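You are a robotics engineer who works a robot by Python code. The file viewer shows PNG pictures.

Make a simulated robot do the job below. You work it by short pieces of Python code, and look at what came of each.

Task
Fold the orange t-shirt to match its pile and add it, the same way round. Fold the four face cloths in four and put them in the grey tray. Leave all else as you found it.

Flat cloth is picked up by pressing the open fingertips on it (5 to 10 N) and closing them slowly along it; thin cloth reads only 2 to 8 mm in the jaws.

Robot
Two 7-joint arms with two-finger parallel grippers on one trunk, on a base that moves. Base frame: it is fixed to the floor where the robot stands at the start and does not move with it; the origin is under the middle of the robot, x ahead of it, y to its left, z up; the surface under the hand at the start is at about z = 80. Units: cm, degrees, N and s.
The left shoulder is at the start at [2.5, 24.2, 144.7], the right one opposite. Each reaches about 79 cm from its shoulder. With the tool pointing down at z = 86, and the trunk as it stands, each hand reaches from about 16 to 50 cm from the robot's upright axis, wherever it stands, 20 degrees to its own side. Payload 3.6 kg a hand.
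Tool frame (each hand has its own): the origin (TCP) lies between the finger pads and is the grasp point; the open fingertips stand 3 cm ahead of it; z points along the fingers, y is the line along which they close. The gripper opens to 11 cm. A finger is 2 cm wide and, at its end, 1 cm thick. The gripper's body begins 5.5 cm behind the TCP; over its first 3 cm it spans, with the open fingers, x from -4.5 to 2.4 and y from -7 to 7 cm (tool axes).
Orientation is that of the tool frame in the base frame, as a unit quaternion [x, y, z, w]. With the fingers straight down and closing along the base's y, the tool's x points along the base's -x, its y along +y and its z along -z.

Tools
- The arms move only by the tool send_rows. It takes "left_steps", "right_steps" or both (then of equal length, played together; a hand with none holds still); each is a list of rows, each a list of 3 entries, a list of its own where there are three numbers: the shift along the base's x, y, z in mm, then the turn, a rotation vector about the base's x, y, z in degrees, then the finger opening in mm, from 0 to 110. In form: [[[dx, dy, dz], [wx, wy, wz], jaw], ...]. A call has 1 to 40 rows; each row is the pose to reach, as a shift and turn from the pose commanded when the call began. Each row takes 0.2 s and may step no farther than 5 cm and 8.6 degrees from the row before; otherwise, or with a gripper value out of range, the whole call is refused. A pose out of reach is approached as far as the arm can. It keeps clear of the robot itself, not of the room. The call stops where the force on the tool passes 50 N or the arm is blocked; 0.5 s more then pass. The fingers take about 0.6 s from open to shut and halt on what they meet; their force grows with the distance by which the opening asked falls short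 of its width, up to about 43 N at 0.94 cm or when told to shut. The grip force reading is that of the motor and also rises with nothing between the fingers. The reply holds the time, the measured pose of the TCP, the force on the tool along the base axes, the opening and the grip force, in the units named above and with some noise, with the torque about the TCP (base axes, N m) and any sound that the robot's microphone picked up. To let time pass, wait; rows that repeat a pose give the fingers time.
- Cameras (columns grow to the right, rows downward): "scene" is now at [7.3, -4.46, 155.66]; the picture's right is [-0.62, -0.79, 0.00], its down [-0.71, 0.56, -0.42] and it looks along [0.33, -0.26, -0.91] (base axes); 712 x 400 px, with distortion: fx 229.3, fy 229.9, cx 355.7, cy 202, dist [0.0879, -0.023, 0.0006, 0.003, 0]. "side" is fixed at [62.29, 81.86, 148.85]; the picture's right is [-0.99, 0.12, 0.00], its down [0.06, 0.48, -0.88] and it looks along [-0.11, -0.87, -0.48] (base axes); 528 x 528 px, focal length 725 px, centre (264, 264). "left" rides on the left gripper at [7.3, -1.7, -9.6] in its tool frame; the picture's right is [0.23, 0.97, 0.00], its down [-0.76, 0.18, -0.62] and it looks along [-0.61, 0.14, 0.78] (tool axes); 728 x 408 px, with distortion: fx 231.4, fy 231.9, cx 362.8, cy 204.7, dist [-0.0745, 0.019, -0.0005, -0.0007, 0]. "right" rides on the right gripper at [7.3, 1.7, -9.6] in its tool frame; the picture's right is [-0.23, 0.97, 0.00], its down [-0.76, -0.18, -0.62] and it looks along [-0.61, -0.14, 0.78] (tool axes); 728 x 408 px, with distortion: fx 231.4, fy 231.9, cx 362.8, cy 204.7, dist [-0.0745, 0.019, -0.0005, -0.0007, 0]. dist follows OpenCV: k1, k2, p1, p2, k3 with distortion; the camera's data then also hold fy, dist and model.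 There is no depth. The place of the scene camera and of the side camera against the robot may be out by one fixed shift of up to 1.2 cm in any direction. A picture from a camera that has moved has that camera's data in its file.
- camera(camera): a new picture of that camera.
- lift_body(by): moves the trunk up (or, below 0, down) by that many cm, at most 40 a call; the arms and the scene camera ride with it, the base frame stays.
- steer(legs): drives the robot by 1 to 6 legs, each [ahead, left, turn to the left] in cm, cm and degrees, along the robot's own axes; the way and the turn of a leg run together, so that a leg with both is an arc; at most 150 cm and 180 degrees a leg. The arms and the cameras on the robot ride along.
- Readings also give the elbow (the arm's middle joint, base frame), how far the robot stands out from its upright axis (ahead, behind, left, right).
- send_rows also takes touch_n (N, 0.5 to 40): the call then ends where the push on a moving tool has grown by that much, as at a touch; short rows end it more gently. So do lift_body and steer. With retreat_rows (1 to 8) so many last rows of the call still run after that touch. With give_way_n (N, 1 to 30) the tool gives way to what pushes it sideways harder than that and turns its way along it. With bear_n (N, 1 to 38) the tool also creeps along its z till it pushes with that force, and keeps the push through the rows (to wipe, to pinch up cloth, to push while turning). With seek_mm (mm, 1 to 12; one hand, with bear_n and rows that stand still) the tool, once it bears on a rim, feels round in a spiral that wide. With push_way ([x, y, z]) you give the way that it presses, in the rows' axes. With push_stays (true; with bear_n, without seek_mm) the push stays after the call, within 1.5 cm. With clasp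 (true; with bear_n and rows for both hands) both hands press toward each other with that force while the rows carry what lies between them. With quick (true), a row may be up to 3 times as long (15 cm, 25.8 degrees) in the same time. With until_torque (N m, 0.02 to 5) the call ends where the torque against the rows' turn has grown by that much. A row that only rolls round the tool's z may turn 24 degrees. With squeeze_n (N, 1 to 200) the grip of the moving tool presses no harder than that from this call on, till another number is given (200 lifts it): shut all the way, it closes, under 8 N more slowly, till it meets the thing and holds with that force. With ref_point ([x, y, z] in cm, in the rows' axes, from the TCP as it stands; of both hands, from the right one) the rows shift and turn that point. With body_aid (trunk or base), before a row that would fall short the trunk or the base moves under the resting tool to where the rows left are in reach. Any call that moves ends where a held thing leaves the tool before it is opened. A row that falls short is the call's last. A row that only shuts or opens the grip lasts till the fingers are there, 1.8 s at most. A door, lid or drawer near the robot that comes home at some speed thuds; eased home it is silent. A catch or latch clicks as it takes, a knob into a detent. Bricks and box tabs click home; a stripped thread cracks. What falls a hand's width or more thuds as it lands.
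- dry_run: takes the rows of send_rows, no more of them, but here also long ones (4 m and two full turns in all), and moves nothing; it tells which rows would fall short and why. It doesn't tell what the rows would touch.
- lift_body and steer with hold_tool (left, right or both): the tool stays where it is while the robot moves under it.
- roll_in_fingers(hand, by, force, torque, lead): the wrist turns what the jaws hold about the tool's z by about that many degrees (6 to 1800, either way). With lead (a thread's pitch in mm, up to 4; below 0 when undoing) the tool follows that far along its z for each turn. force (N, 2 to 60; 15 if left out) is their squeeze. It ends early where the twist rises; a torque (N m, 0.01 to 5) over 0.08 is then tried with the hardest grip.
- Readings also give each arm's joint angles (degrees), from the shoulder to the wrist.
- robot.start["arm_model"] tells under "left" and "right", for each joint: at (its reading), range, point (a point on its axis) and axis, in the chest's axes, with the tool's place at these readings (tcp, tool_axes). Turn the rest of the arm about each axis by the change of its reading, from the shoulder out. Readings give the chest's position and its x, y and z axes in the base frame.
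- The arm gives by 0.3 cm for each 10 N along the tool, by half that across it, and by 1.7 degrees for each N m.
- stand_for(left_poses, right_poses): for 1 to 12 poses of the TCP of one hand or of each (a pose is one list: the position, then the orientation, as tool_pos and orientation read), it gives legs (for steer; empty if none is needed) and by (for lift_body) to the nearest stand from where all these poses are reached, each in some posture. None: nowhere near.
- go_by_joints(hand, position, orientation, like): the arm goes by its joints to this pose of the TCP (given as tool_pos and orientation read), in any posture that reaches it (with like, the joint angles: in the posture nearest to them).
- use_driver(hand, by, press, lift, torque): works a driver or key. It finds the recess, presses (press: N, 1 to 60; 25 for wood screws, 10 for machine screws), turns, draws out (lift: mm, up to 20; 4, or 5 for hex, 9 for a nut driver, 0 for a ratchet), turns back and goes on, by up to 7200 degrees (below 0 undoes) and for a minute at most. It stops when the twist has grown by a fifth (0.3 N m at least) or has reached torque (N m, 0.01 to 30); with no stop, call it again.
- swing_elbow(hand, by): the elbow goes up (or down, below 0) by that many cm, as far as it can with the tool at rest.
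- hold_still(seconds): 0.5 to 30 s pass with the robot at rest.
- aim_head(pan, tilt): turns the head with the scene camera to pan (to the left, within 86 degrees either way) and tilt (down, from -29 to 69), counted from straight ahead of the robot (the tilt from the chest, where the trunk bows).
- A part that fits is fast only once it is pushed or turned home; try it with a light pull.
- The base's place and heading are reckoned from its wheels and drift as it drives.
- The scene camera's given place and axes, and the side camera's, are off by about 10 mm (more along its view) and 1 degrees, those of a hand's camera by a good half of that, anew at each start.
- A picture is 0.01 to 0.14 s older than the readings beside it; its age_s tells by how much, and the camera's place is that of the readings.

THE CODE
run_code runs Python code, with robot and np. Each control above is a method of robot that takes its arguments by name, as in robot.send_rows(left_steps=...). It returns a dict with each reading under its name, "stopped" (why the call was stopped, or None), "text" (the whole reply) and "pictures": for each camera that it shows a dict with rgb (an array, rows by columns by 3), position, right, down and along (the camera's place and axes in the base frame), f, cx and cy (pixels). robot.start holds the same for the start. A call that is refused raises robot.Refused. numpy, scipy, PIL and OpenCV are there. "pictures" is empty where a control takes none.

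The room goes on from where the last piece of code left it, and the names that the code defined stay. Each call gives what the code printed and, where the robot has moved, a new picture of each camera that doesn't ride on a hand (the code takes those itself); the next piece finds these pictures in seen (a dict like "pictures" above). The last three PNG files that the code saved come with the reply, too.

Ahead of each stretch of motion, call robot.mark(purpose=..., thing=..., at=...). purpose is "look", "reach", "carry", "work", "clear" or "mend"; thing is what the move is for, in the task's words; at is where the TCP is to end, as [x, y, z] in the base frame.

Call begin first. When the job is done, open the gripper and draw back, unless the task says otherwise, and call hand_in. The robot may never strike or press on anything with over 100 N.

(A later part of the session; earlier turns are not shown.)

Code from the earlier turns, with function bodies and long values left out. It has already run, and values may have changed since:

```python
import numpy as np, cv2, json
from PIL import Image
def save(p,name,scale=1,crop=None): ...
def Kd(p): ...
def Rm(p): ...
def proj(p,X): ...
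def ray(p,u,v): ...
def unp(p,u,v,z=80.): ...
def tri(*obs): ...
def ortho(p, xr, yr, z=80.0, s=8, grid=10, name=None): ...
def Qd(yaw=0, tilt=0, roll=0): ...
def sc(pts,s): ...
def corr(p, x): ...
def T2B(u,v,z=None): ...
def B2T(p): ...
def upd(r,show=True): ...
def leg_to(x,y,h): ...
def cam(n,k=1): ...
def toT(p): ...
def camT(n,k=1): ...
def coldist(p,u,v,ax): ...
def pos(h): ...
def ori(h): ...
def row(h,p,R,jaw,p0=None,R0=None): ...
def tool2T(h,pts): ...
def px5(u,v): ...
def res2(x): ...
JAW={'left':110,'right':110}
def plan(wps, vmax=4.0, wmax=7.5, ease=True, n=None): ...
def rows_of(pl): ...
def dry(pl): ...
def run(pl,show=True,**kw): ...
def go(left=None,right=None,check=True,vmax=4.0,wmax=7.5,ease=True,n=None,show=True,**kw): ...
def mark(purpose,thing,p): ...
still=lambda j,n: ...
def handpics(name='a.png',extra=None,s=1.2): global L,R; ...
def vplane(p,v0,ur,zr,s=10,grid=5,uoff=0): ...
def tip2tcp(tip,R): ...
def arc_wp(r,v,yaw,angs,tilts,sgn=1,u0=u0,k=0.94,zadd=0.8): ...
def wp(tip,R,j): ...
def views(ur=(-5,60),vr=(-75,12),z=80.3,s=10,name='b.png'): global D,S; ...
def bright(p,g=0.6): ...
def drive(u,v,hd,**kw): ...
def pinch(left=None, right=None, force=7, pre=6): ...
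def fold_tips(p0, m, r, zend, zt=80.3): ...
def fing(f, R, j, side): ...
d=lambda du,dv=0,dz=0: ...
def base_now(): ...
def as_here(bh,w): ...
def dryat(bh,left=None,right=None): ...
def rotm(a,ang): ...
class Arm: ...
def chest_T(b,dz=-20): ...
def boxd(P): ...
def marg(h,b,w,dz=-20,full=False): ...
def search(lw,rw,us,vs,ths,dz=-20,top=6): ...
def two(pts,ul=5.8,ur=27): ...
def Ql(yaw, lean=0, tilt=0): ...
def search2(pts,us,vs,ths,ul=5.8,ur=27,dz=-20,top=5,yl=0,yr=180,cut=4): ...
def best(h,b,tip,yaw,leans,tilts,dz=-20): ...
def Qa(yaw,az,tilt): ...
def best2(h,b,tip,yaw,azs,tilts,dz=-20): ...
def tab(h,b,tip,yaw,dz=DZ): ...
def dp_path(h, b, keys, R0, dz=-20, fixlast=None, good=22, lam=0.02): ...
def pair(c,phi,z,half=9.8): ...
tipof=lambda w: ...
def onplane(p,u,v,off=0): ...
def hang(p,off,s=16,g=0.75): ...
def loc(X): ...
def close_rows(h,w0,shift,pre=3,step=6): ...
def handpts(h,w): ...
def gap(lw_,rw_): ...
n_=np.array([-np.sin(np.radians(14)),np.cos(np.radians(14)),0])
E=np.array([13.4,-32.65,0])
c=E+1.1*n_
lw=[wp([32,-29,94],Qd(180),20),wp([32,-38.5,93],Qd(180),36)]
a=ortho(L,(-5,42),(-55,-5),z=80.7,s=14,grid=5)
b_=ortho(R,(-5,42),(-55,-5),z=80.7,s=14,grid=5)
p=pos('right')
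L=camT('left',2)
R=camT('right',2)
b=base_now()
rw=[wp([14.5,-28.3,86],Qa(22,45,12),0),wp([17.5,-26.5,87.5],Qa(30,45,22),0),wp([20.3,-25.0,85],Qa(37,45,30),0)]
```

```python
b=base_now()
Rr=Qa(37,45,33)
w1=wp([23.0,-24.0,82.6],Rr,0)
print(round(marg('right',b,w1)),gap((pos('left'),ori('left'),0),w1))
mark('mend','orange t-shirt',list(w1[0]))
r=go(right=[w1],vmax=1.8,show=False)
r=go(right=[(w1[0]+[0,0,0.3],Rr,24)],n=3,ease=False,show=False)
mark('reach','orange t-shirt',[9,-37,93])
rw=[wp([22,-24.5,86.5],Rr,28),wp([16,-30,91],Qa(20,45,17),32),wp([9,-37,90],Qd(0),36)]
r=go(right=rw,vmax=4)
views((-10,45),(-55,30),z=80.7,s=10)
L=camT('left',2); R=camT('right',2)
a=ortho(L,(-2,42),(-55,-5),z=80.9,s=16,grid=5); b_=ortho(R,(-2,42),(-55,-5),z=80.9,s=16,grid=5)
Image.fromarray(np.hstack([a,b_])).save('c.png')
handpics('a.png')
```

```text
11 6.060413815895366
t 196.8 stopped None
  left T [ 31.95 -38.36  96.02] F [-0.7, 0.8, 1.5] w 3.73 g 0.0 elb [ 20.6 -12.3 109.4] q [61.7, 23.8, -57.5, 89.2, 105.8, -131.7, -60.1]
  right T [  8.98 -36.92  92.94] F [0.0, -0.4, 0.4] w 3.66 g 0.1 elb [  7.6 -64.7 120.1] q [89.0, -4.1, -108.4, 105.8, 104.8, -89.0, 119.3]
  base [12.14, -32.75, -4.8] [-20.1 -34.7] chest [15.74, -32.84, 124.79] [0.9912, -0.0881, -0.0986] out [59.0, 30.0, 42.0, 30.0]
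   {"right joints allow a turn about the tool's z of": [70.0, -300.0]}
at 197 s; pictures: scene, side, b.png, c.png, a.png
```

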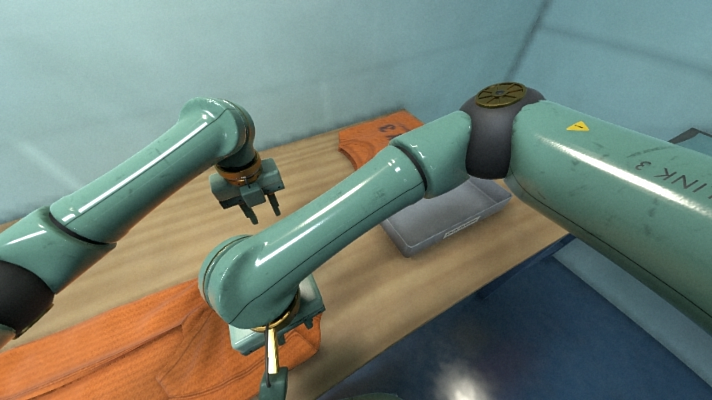

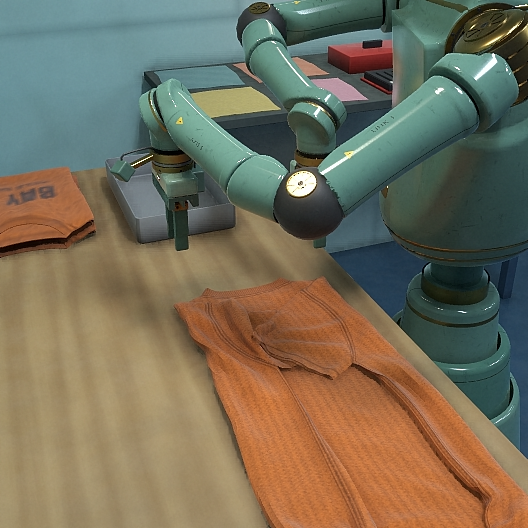

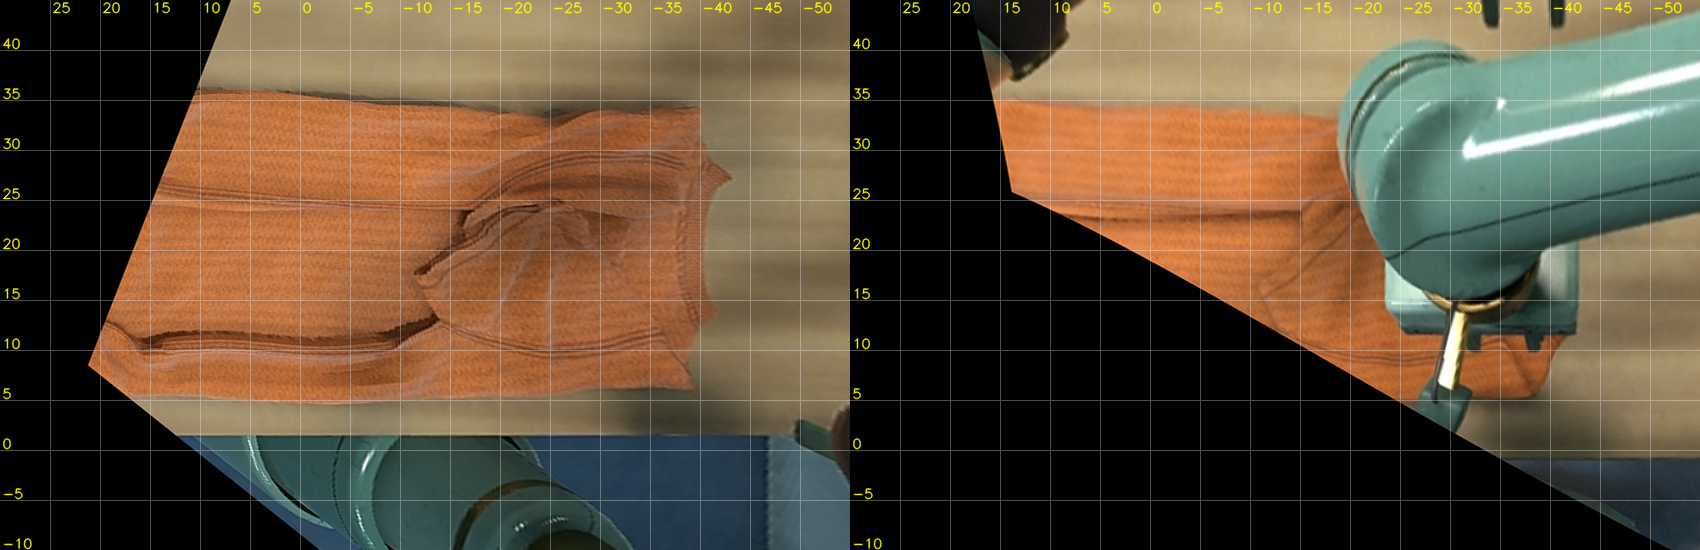

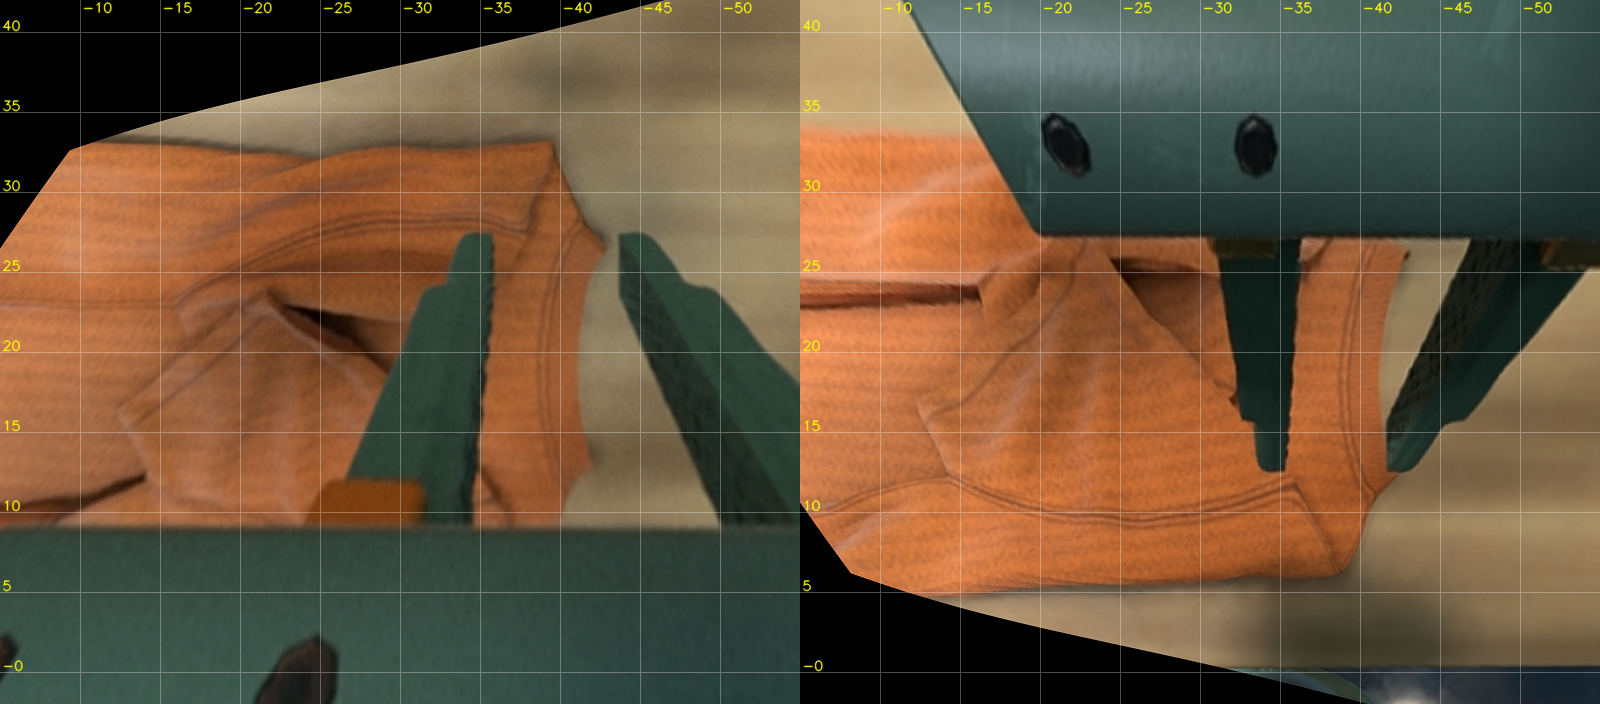

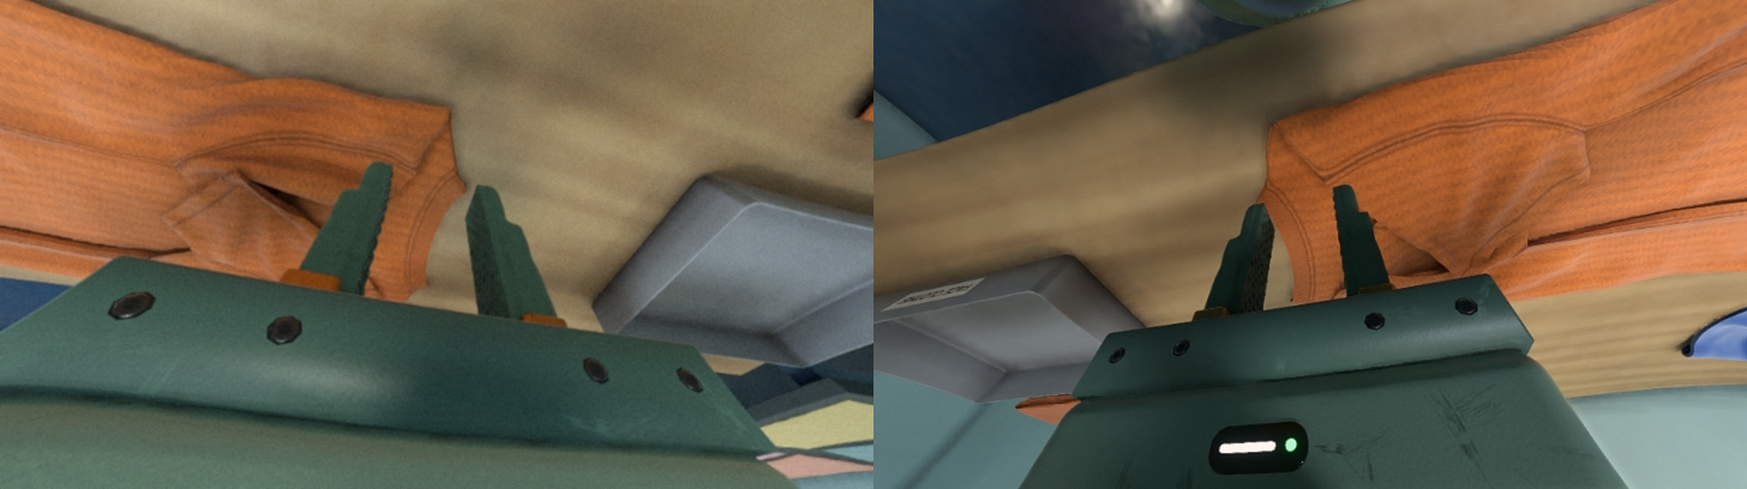

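```python
lw=[(np.array([31.7,-36.9,88.0]),Qd(180),36),(np.array([31.7,-36.7,83.9]),Qd(180),36)]
rw=[(np.array([7.7,-36.0,87.5]),Qd(0),36),(np.array([7.6,-35.7,84.1]),Qd(0),36)]
mark('reach','orange t-shirt',list(lw[-1][0]))
r=go(left=lw,right=rw,vmax=3.5,show=False)
L0=camT('left'); R0=camT('right')
r=pinch((36,[0,0,0]),(36,[0,0,0]),force=8,pre=5)
handpics('a.png',extra=[L0,R0])
```

```text
t 207.1 stopped stopped in row 10 (right hand): the held thing left the tool; the commanded pose is now the measured one
  left T [ 31.71 -36.7   83.31] F [-1.1, 1.1, 3.9] w 0.74 g 5.4 elb [ 16.3 -12.1 103.4] q [47.5, 21.2, -54.3, 79.1, 80.9, -112.2, -81.7]
  right T [  7.52 -35.72  83.5 ] F [0.0, -0.3, 3.1] w 0.57 g 0.1 elb [  6.2 -62.5 113.4] q [76.8, -7.3, -116.3, 96.7, 91.1, -83.0, 116.5]
  base [12.13, -32.75, -4.8] [-20.1 -34.7] chest [15.68, -32.87, 124.71] [0.9912, -0.0881, -0.0986] out [59.0, 30.0, 41.0, 30.0]
   {'left_mean force': [-0.81, 1.4, 7.0], 'right_mean force': [0.23, -0.42, 7.02], "left joints allow a turn about the tool's z of": [90.0, -280.0], "right joints allow a turn about the tool's z of": [50.0, -280.0], 'stopped in row 10 (right hand)': 'the held thing left the tool; the commanded pose is now the measured one'}
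at 207 s; pictures: scene, side, a.png
```

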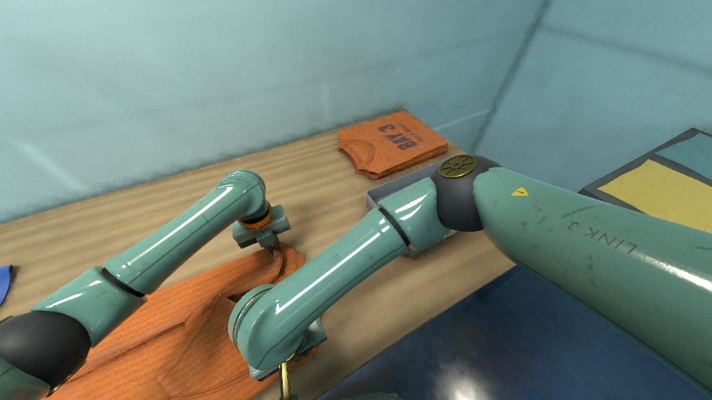

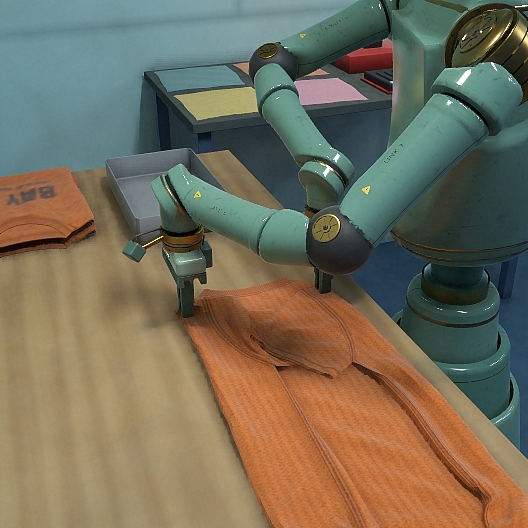

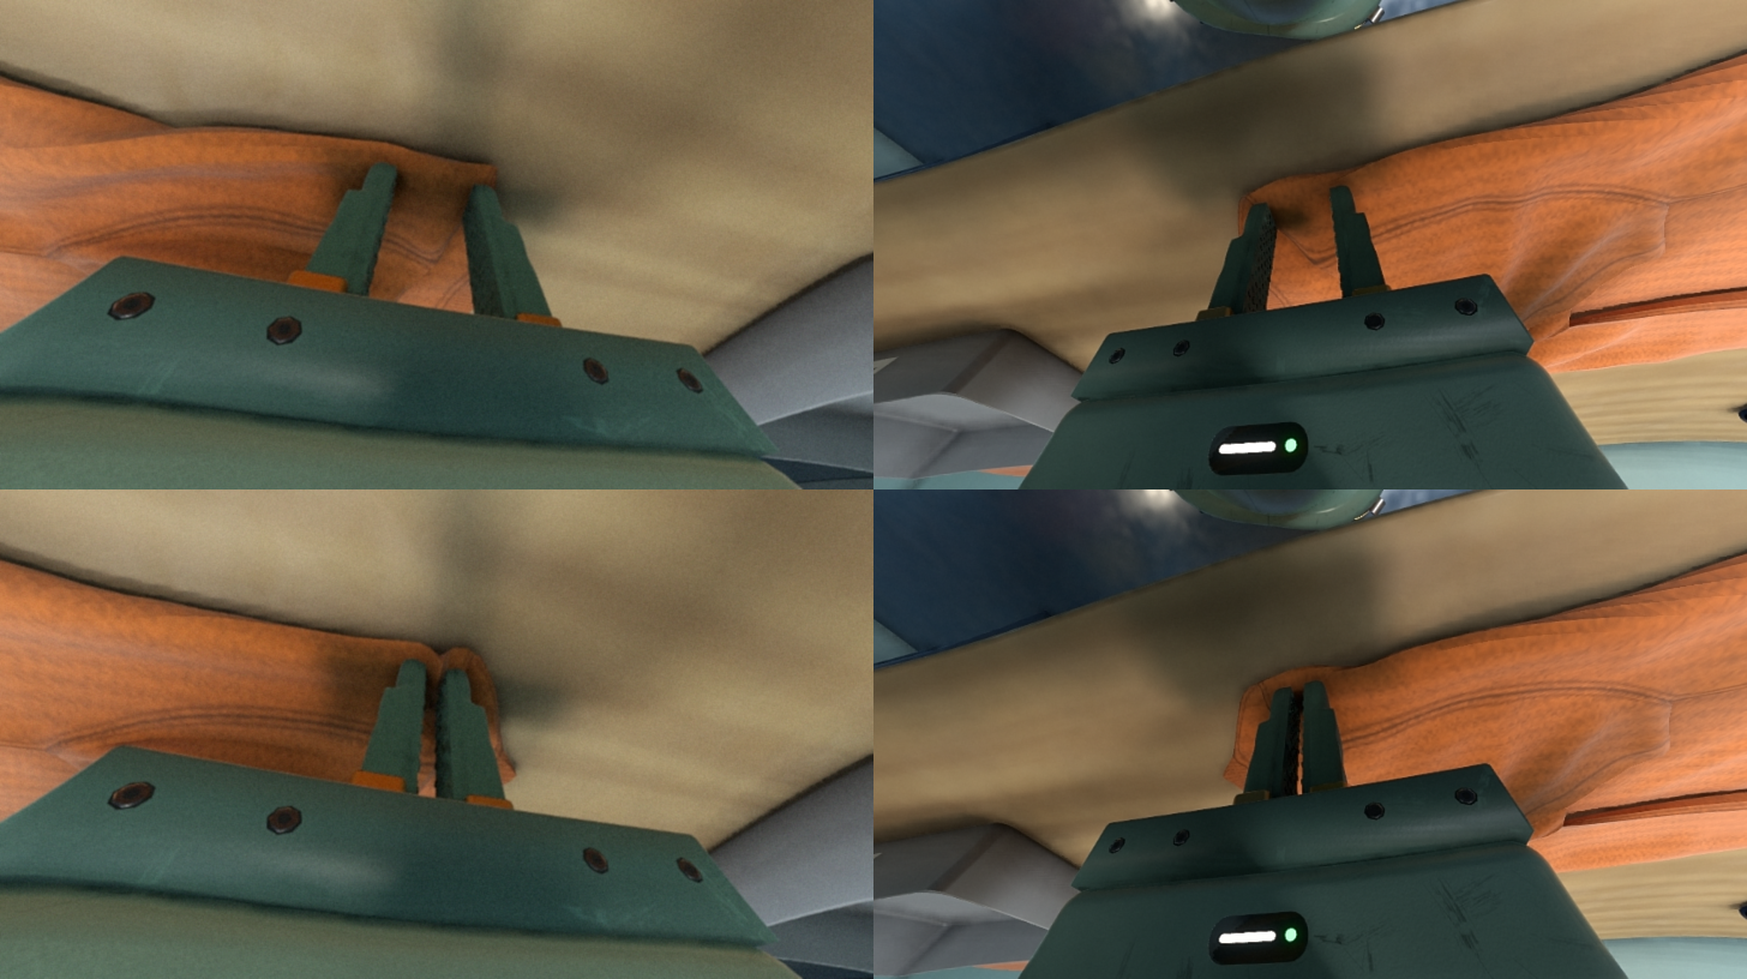

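```python
L=camT('left',3); R=camT('right',3); D=camT('side',3)
a=Image.fromarray(L['rgb'][100:260,290:450]).resize((800,800),Image.LANCZOS)
b_=Image.fromarray(R['rgb'][110:270,270:430]).resize((800,800),Image.LANCZOS)
Image.fromarray(np.hstack([np.array(a),np.array(b_)])).save('a.png')
save(D,'b.png',6,crop=(160,250,370,350))
```

```text
at 207 s; pictures: a.png, b.png
```

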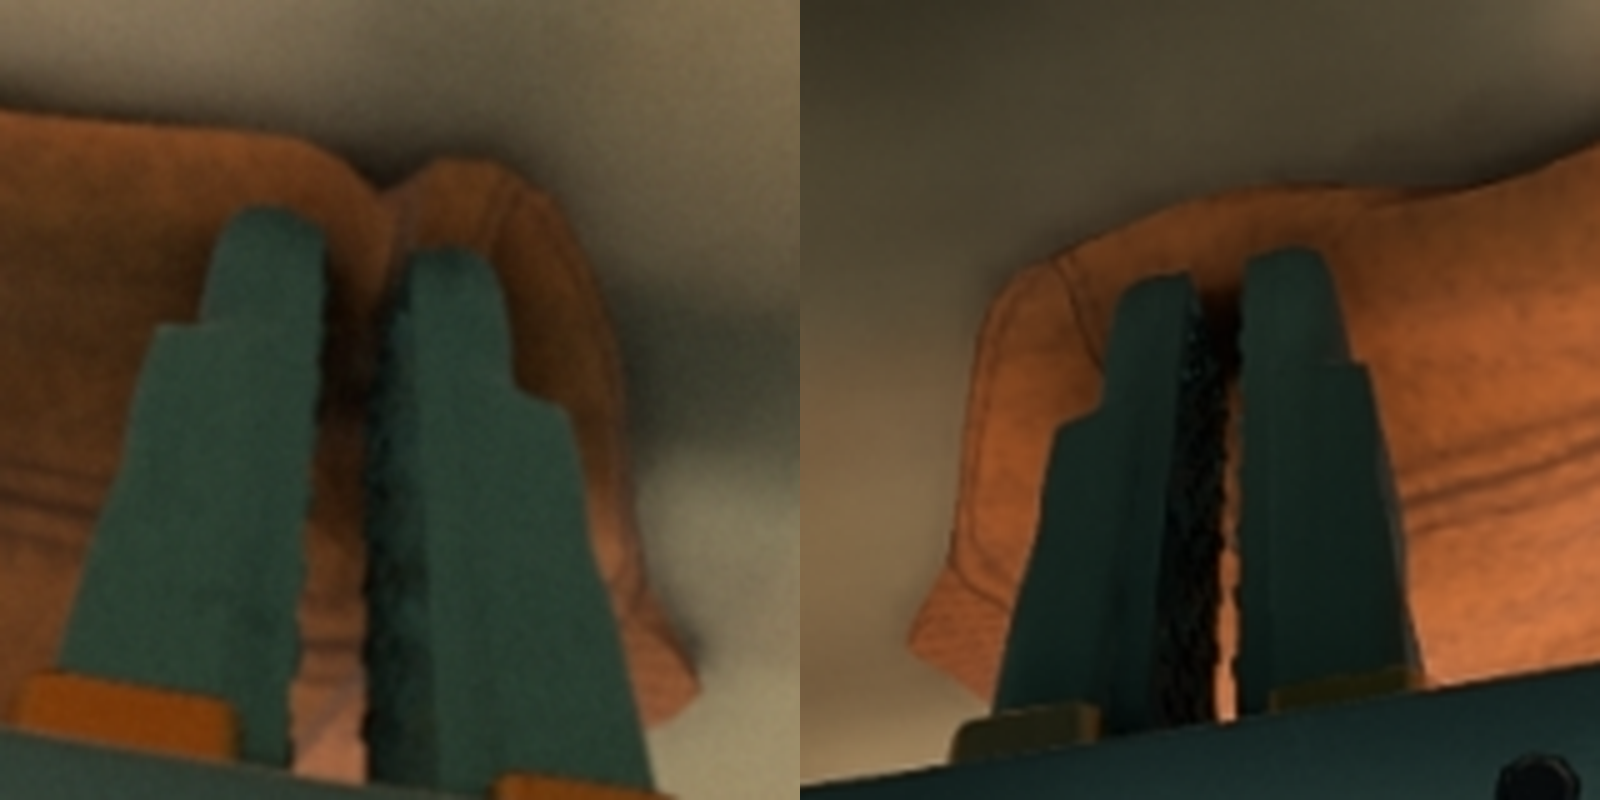

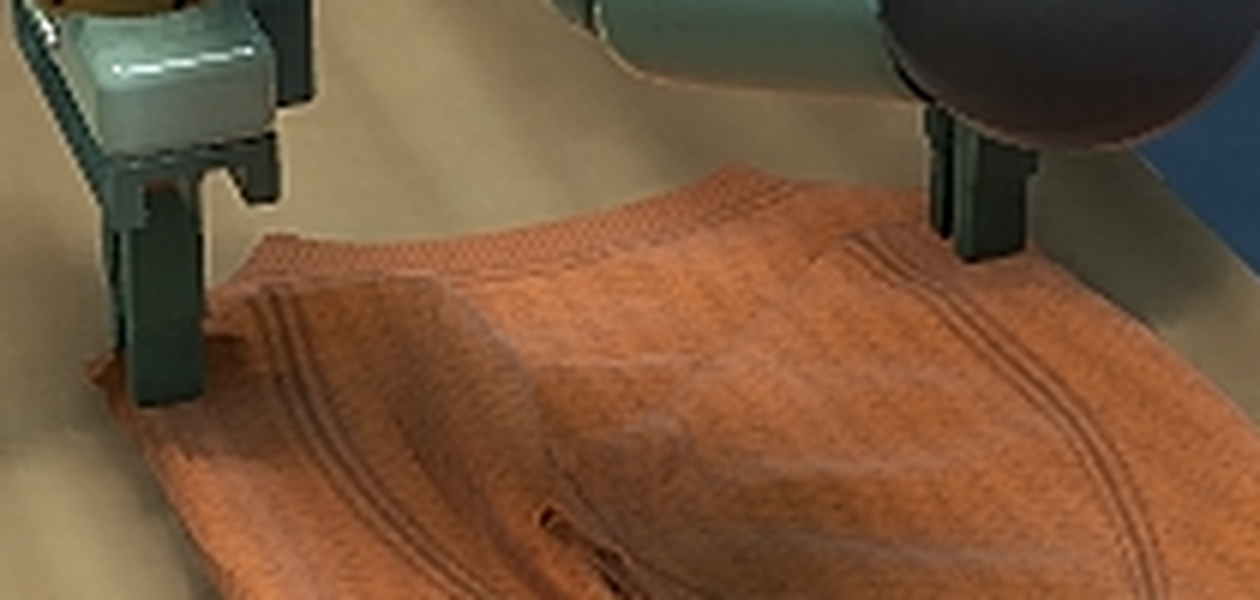

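```python
JAW['left']=6.; JAW['right']=6.
mark('mend','orange t-shirt',[8.6,-34.2,84.1])
r=go(right=[(np.array([7.6,-35.6,85.3]),Qd(0),8),(np.array([8.4,-34.3,85.6]),Qd(0),46)],n=5,show=True)
R=camT('right',2)
b_=ortho(R,(0,20),(-46,-24),z=80.8,s=36,grid=2,name='a.png')
```

```text
t 208.5 stopped None
  left T [ 31.72 -36.71  83.3 ] F [-1.4, 1.3, 4.4] w 0.74 g 5.5 elb [ 16.3 -12.1 103.4] q [47.5, 21.2, -54.3, 79.1, 80.9, -112.2, -81.7]
  right T [  8.47 -34.25  85.56] F [-0.1, -0.2, 0.3] w 4.6 g 0.0 elb [  6.8 -61.3 114.7] q [78.9, -9.7, -114.1, 95.4, 95.0, -84.6, 116.8]
  base [12.14, -32.75, -4.8] [-20.1 -34.7] chest [15.7, -32.86, 124.72] [0.9912, -0.0881, -0.0987] out [59.0, 30.0, 41.0, 30.0]
   {"right joints allow a turn about the tool's z of": [50.0, -290.0]}
at 209 s; pictures: scene, side, a.png
```

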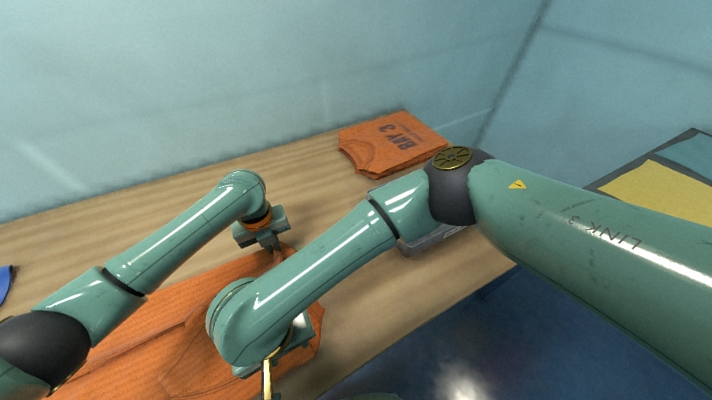

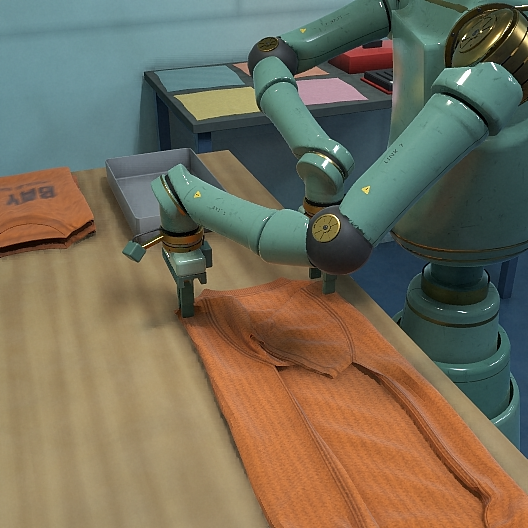

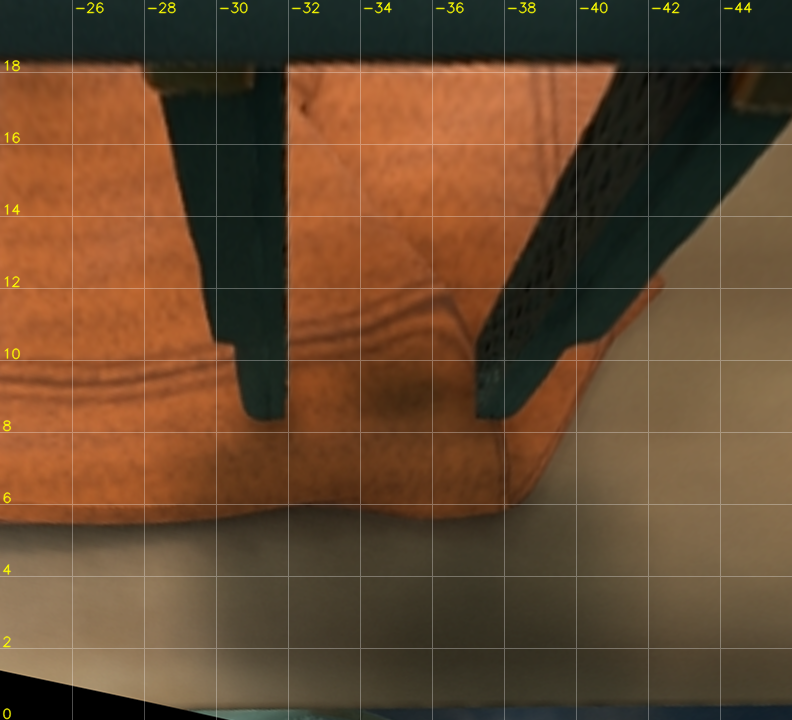

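```python
r=go(right=[(np.array([8.5,-34.5,83.9]),Qd(0),46)],n=3,show=False)
js=[46]*4+[42,38,34,30,26,22,18,14,10,0,0,0]
rs=[[[0,0,0],[0,0,0],float(j)] for j in js]
ls=[[[0,0,0],[0,0,0],0.0] for j in js]
r=upd(robot.send_rows(left_steps=ls,right_steps=rs,bear_n=9)); JAW['left']=JAW['right']=0
L=camT('left',2); R=camT('right',2)
a=Image.fromarray(L['rgb'][100:260,290:450]).resize((800,800),Image.LANCZOS)
b_=Image.fromarray(R['rgb'][110:270,270:430]).resize((800,800),Image.LANCZOS)
Image.fromarray(np.hstack([np.array(a),np.array(b_)])).save('a.png')
```

```text
t 220.1 stopped None
  left T [ 31.73 -36.75  83.24] F [-2.2, 2.1, 9.2] w 0.76 g 5.2 elb [ 16.3 -12.2 103.4] q [47.5, 21.0, -54.4, 78.7, 80.6, -111.9, -82.0]
  right T [  8.42 -34.49  83.42] F [0.3, -0.4, 8.9] w 0.39 g 43.1 elb [  6.3 -61.3 113.3] q [76.2, -9.4, -115.7, 93.1, 91.8, -82.9, 115.1]
  base [12.14, -32.75, -4.8] [-20.1 -34.7] chest [15.63, -32.87, 124.75] [0.9913, -0.0881, -0.098] out [59.0, 30.0, 41.0, 30.0]
   {'left_mean force': [-2.23, 2.16, 9.19], 'right_mean force': [0.11, -0.47, 8.92], "left joints allow a turn about the tool's z of": [90.0, -280.0], "right joints allow a turn about the tool's z of": [50.0, -280.0]}
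at 220 s; pictures: scene, side, a.png
```

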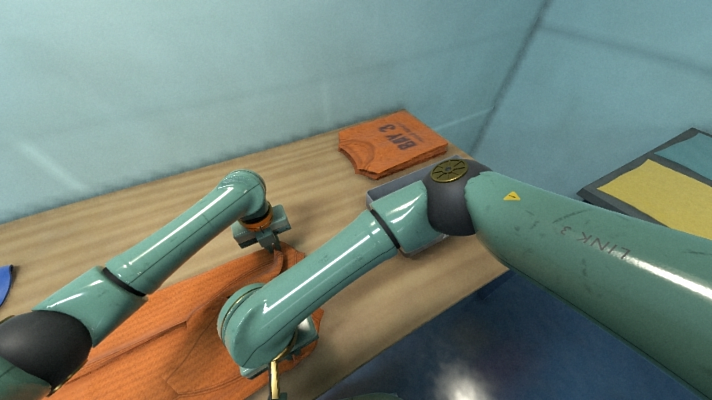

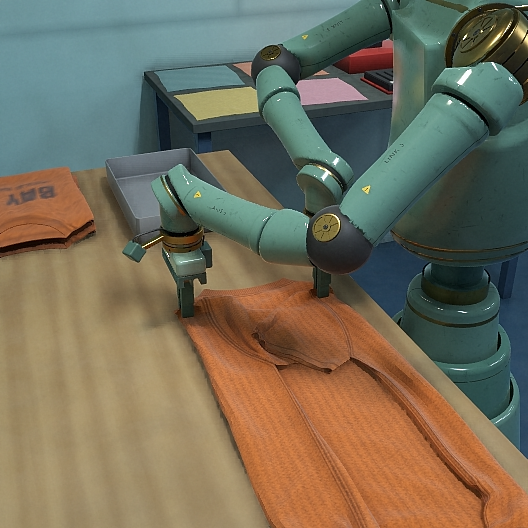

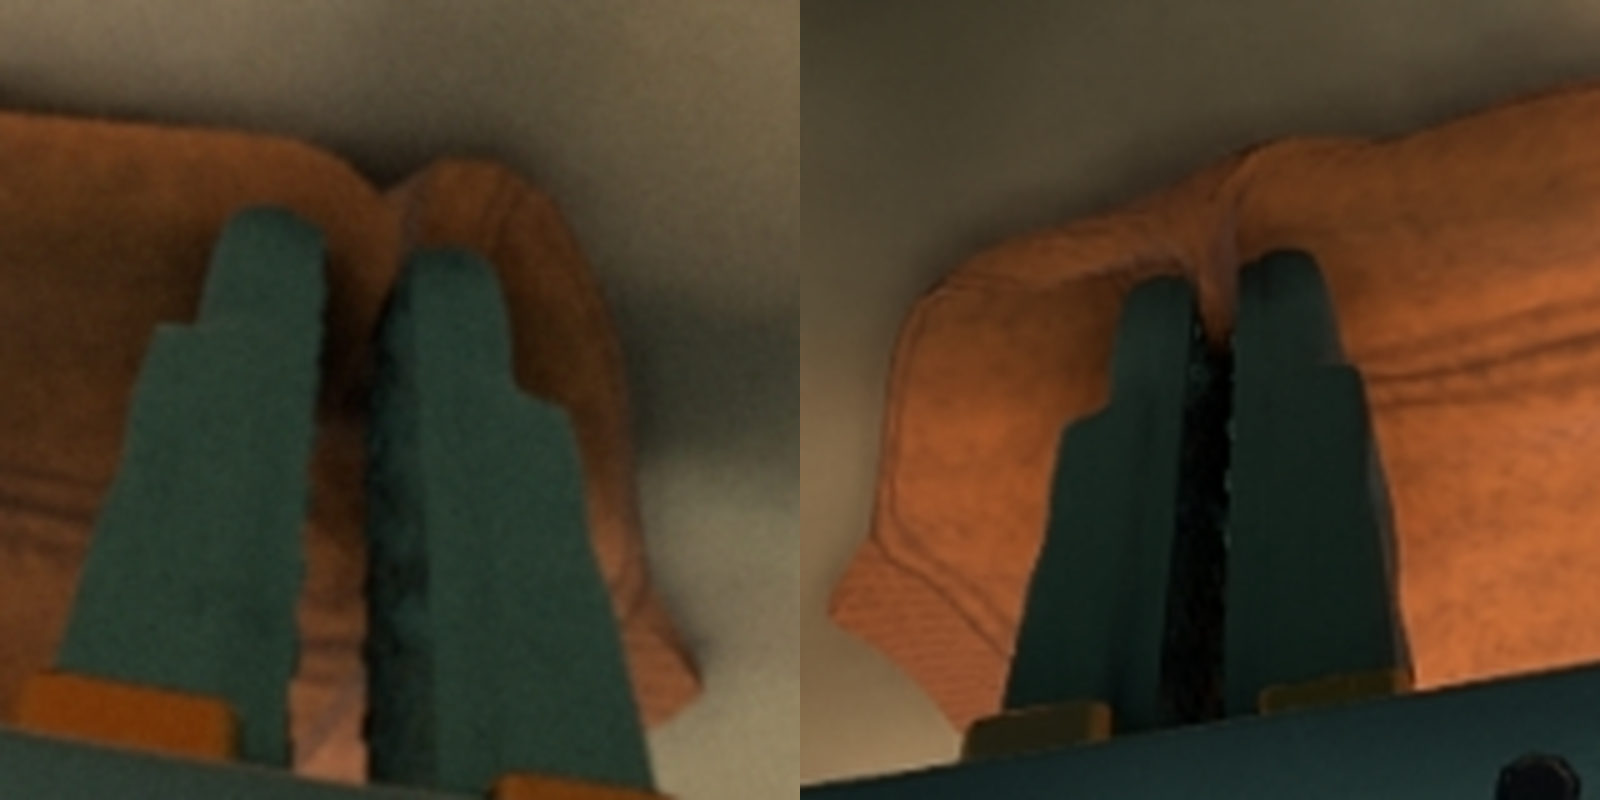

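```python
Rr=Ql(0,1.3)
z0=[0,0,0]
ls=[[z0,z0,3.0]]+[[z0,z0,0.0]]*3
rs=[[[0,0,1.0],z0,float(j)] for j in(14,28,42,46)]
mark('mend','orange t-shirt',[9.2,-36,84.0])
r=upd(robot.send_rows(left_steps=ls,right_steps=rs)); JAW['right']=46.
r=go(right=[(np.array([8.6,-34.7,85.2]),Rr,46),(np.array([9.2,-36.0,85.0]),Rr,46)],n=4,show=False)
R=camT('right',2)
b_=ortho(R,(0,20),(-46,-24),z=80.8,s=36,grid=2,name='a.png')
```

```text
t 221.8 stopped None
  left T [ 31.76 -36.78  83.37] F [-1.3, 1.2, 2.5] w 0.39 g 43.3 elb [ 16.3 -12.2 103.4] q [47.7, 21.1, -54.4, 78.9, 81.1, -112.2, -81.7]
  right T [  8.49 -34.56  83.42] F [-0.4, -2.1, 6.2] w 4.6 g 0.1 elb [  6.3 -61.3 113.3] q [76.3, -9.5, -115.7, 93.0, 92.2, -83.0, 115.3]
  base [12.13, -32.75, -4.8] [-20.1 -34.7] chest [15.71, -32.9, 124.72] [0.9912, -0.0881, -0.0987] out [59.0, 30.0, 41.0, 30.0]
   {'left_mean force': [-1.39, 1.14, 2.68], 'right_mean force': [-0.17, -1.76, 6.1], "left joints allow a turn about the tool's z of": [90.0, -270.0], "right joints allow a turn about the tool's z of": [50.0, -280.0]}
at 223 s; pictures: scene, side, a.png
```

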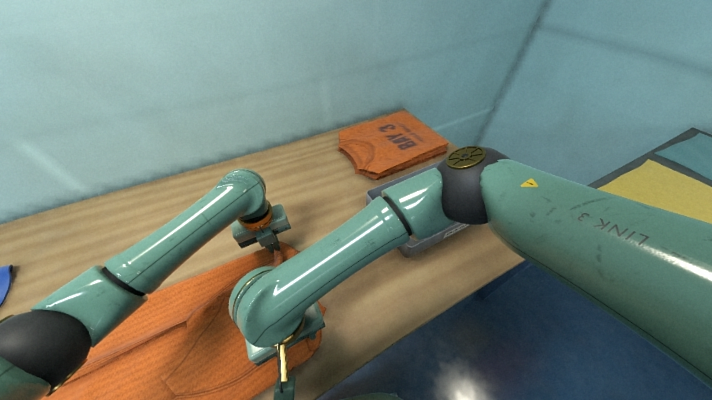

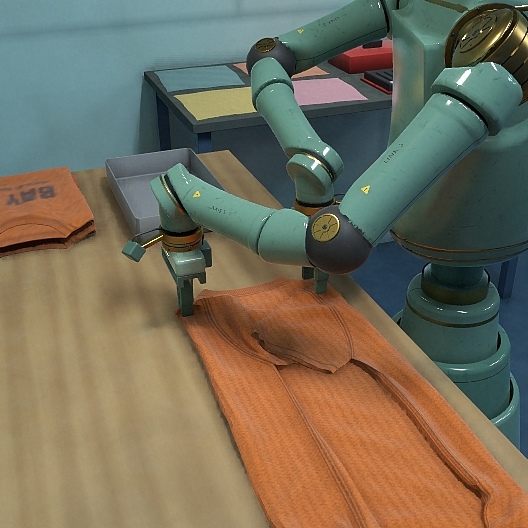

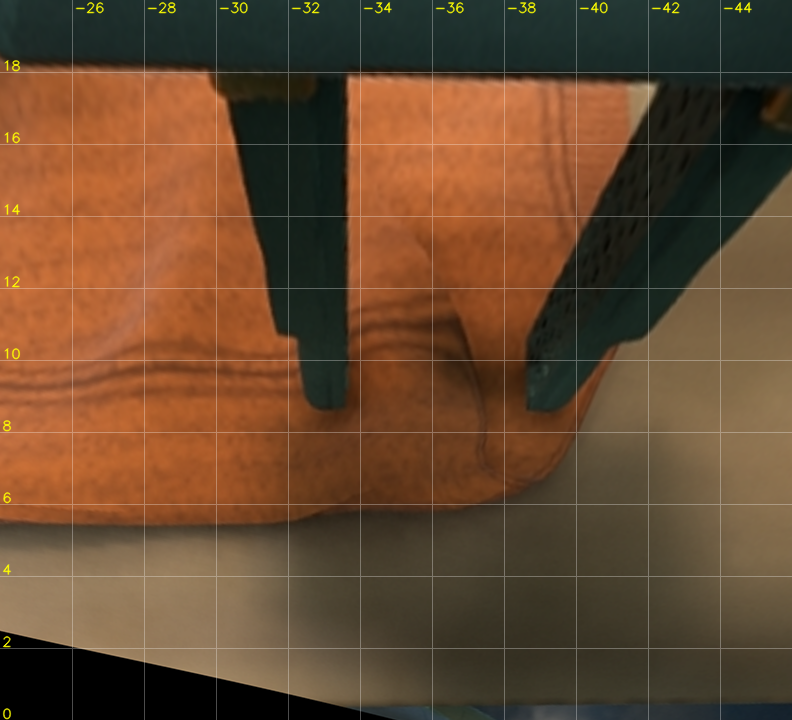

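```python
r=go(right=[(np.array([9.1,-35.9,83.9]),Rr,46)],n=2,show=False)
r=pinch(None,(46,[0,2.0,0]),force=9,pre=4)
mark('work','orange t-shirt',[31.7,-38.5,86.5])
pl_,pr_=pos('left'),pos('right')
r=go(left=[(pl_+[0,-1.5,3.2],Ql(180,-3),0)],right=[(pr_+[0,-2.5,3.2],Ql(0,-3),0)],n=4)
L=camT('left',2); R=camT('right',2); D=camT('side',2); S=camT('scene',2)
a=Image.fromarray(L['rgb'][60:280,250:510]).resize((910,770),Image.LANCZOS)
b_=Image.fromarray(R['rgb'][70:290,220:480]).resize((910,770),Image.LANCZOS)
Image.fromarray(np.hstack([np.array(a),np.array(b_)])).save('a.png')
save(D,'b.png',6,crop=(160,250,370,350))
```

```text
t 227.1 stopped None
  left T [ 31.76 -36.77  83.37] F [-1.2, 0.9, 2.7] w 0.39 g 42.8 elb [ 16.3 -12.2 103.4] q [47.7, 21.1, -54.4, 78.9, 81.0, -112.2, -81.7]
  right T [  9.17 -33.83  83.36] F [0.2, 0.0, 8.9] w 0.39 g 43.0 elb [  6.1 -61.1 113. ] q [75.5, -9.6, -114.7, 91.4, 91.4, -81.7, 112.9]
  base [12.13, -32.75, -4.8] [-20.1 -34.7] chest [15.7, -32.88, 124.72] [0.9912, -0.0881, -0.0986] out [59.0, 30.0, 41.0, 30.0]
   {'left_mean force': [-1.01, 0.89, 2.58], 'right_mean force': [0.22, 0.0, 8.91], "right joints allow a turn about the tool's z of": [60.0, -280.0]}
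t 228.4 stopped None
  left T [ 31.74 -38.24  86.15] F [-1.0, 0.9, 1.1] w 0.37 g 42.8 elb [ 17.  -12.4 104.1] q [49.4, 21.2, -53.6, 82.2, 84.5, -114.5, -78.5]
  right T [  9.16 -36.34  86.23] F [0.0, 0.1, 0.2] w 0.39 g 43.1 elb [  7.1 -62.2 115.9] q [81.5, -8.4, -114.6, 96.4, 98.2, -86.9, 116.7]
  base [12.13, -32.75, -4.8] [-20.1 -34.7] chest [15.75, -32.85, 124.72] [0.9912, -0.0881, -0.099] out [59.0, 30.0, 41.0, 30.0]
   {"left joints allow a turn about the tool's z of": [90.0, -260.0], "right joints allow a turn about the tool's z of": [60.0, -290.0]}
at 229 s; pictures: scene, side, a.png, b.png
```

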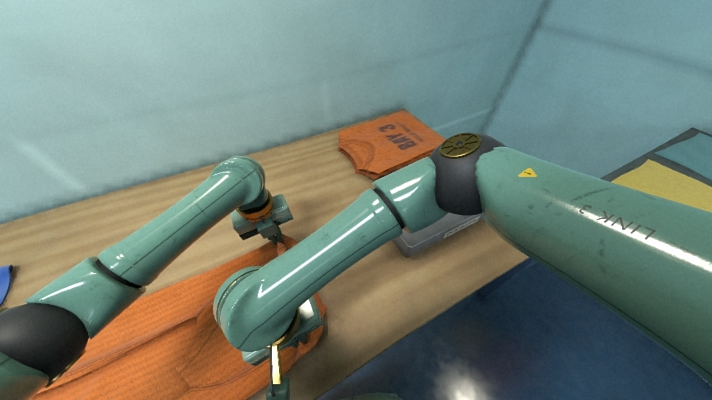

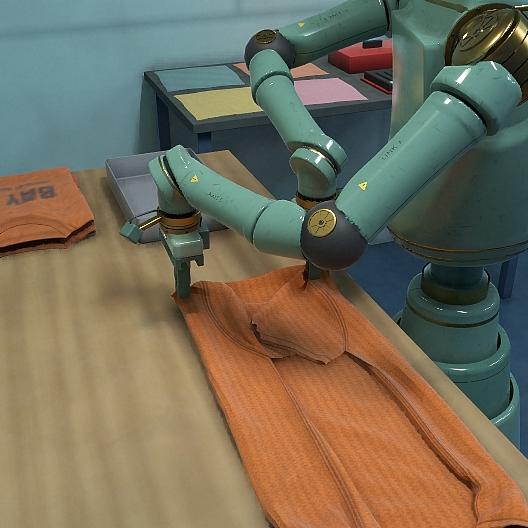

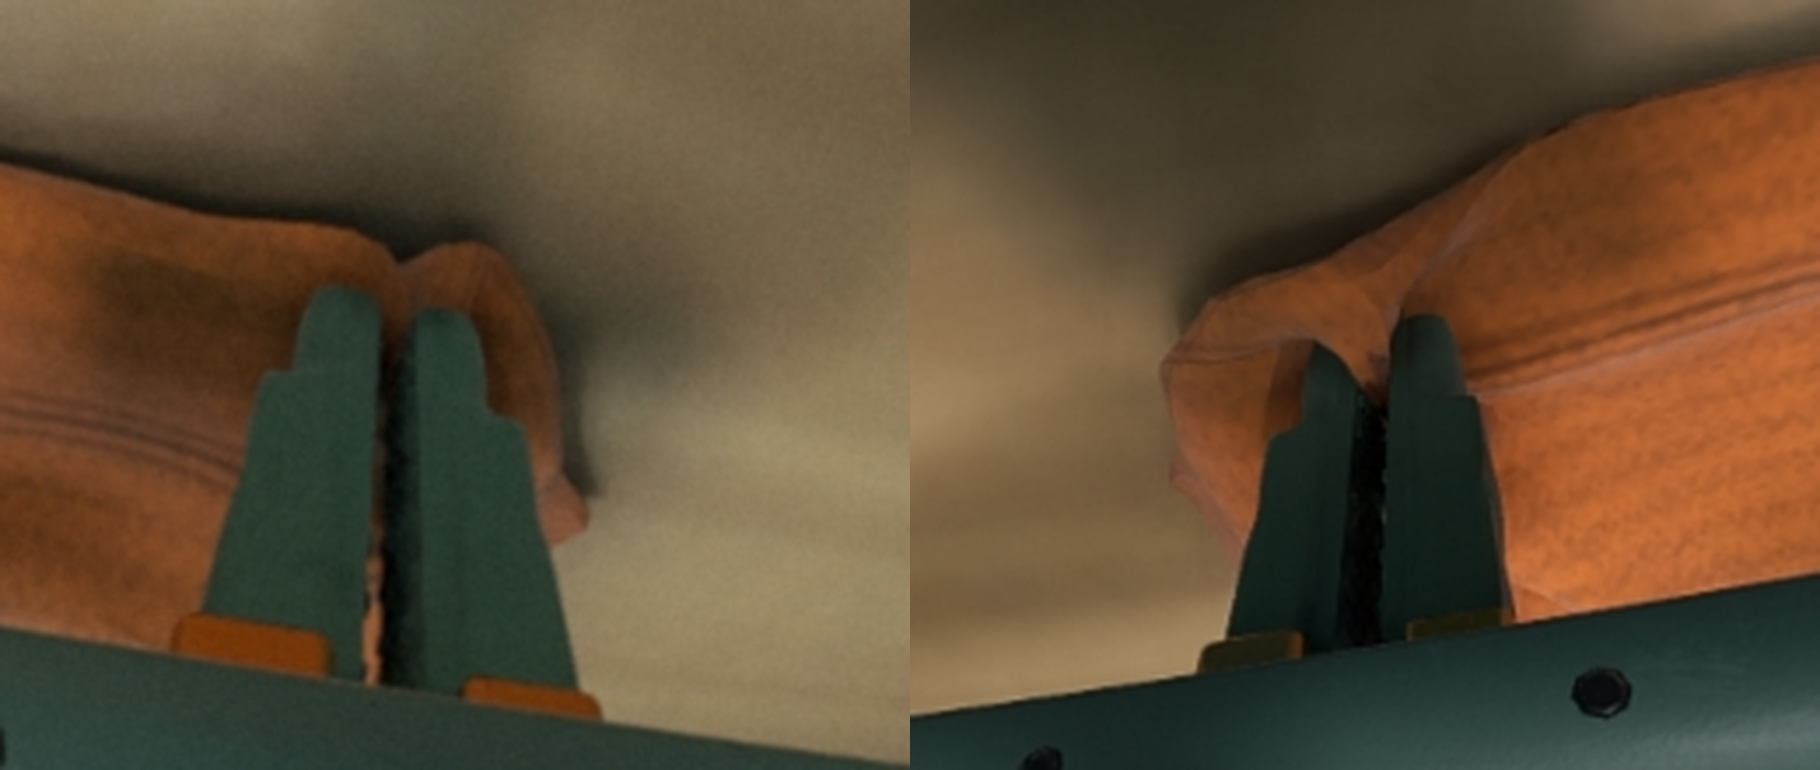

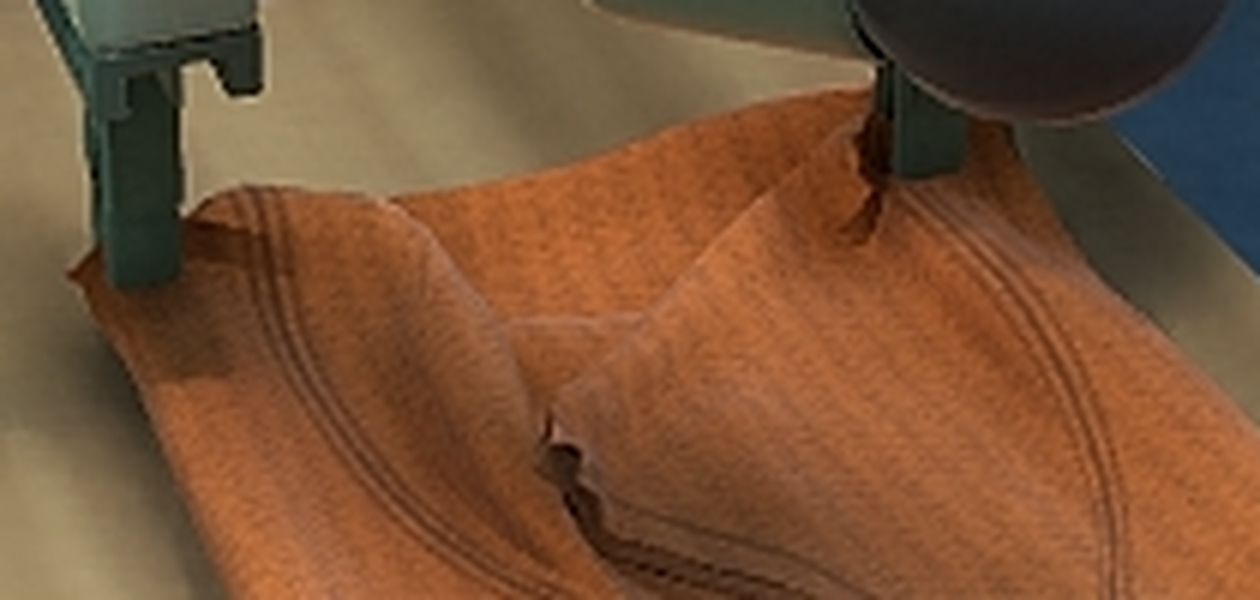

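```python
b=base_now()
lw=[wp([31.8,-41,87],Ql(180,-6),0),wp([31.9,-47,88],Ql(180,-11),0),wp([31.9,-53.3,88],Ql(180,-16),0)]
rw=[wp([9.0,-39.7,87],Ql(0,-6),0),wp([8.9,-45.7,88],Ql(0,-11),0),wp([8.9,-52,88],Ql(0,-16),0)]
print([round(marg('right',b,w)) for w in rw],[round(marg('left',b,w)) for w in lw])
mark('work','orange t-shirt',list(lw[-1][0]))
r=go(left=lw,right=rw,vmax=3)
views((-5,45),(-65,25),z=80.7,s=10)
handpics('a.png')
```

```text
[24, 31, 30] [46, 38, 27]
t 230.8 stopped None
  left T [ 31.92 -52.42  90.92] F [-0.9, 0.8, 1.0] w 0.37 g 43.4 elb [ 17.5 -22.  106.5] q [57.5, 4.4, -51.9, 66.9, 80.0, -102.7, -83.7]
  right T [  8.85 -51.18  90.93] F [0.1, -0.1, 0.6] w 0.39 g 42.5 elb [  6.  -71.1 122.9] q [95.6, 7.6, -120.0, 114.2, 105.0, -94.8, 119.2]
  base [12.13, -32.75, -4.8] [-20.1 -34.7] chest [15.76, -32.88, 124.62] [0.9911, -0.0881, -0.0998] out [63.0, 30.0, 32.0, 33.0]
   {"left joints allow a turn about the tool's z of": [90.0, -270.0], "right joints allow a turn about the tool's z of": [60.0, -300.0]}
at 231 s; pictures: scene, side, b.png, a.png
```

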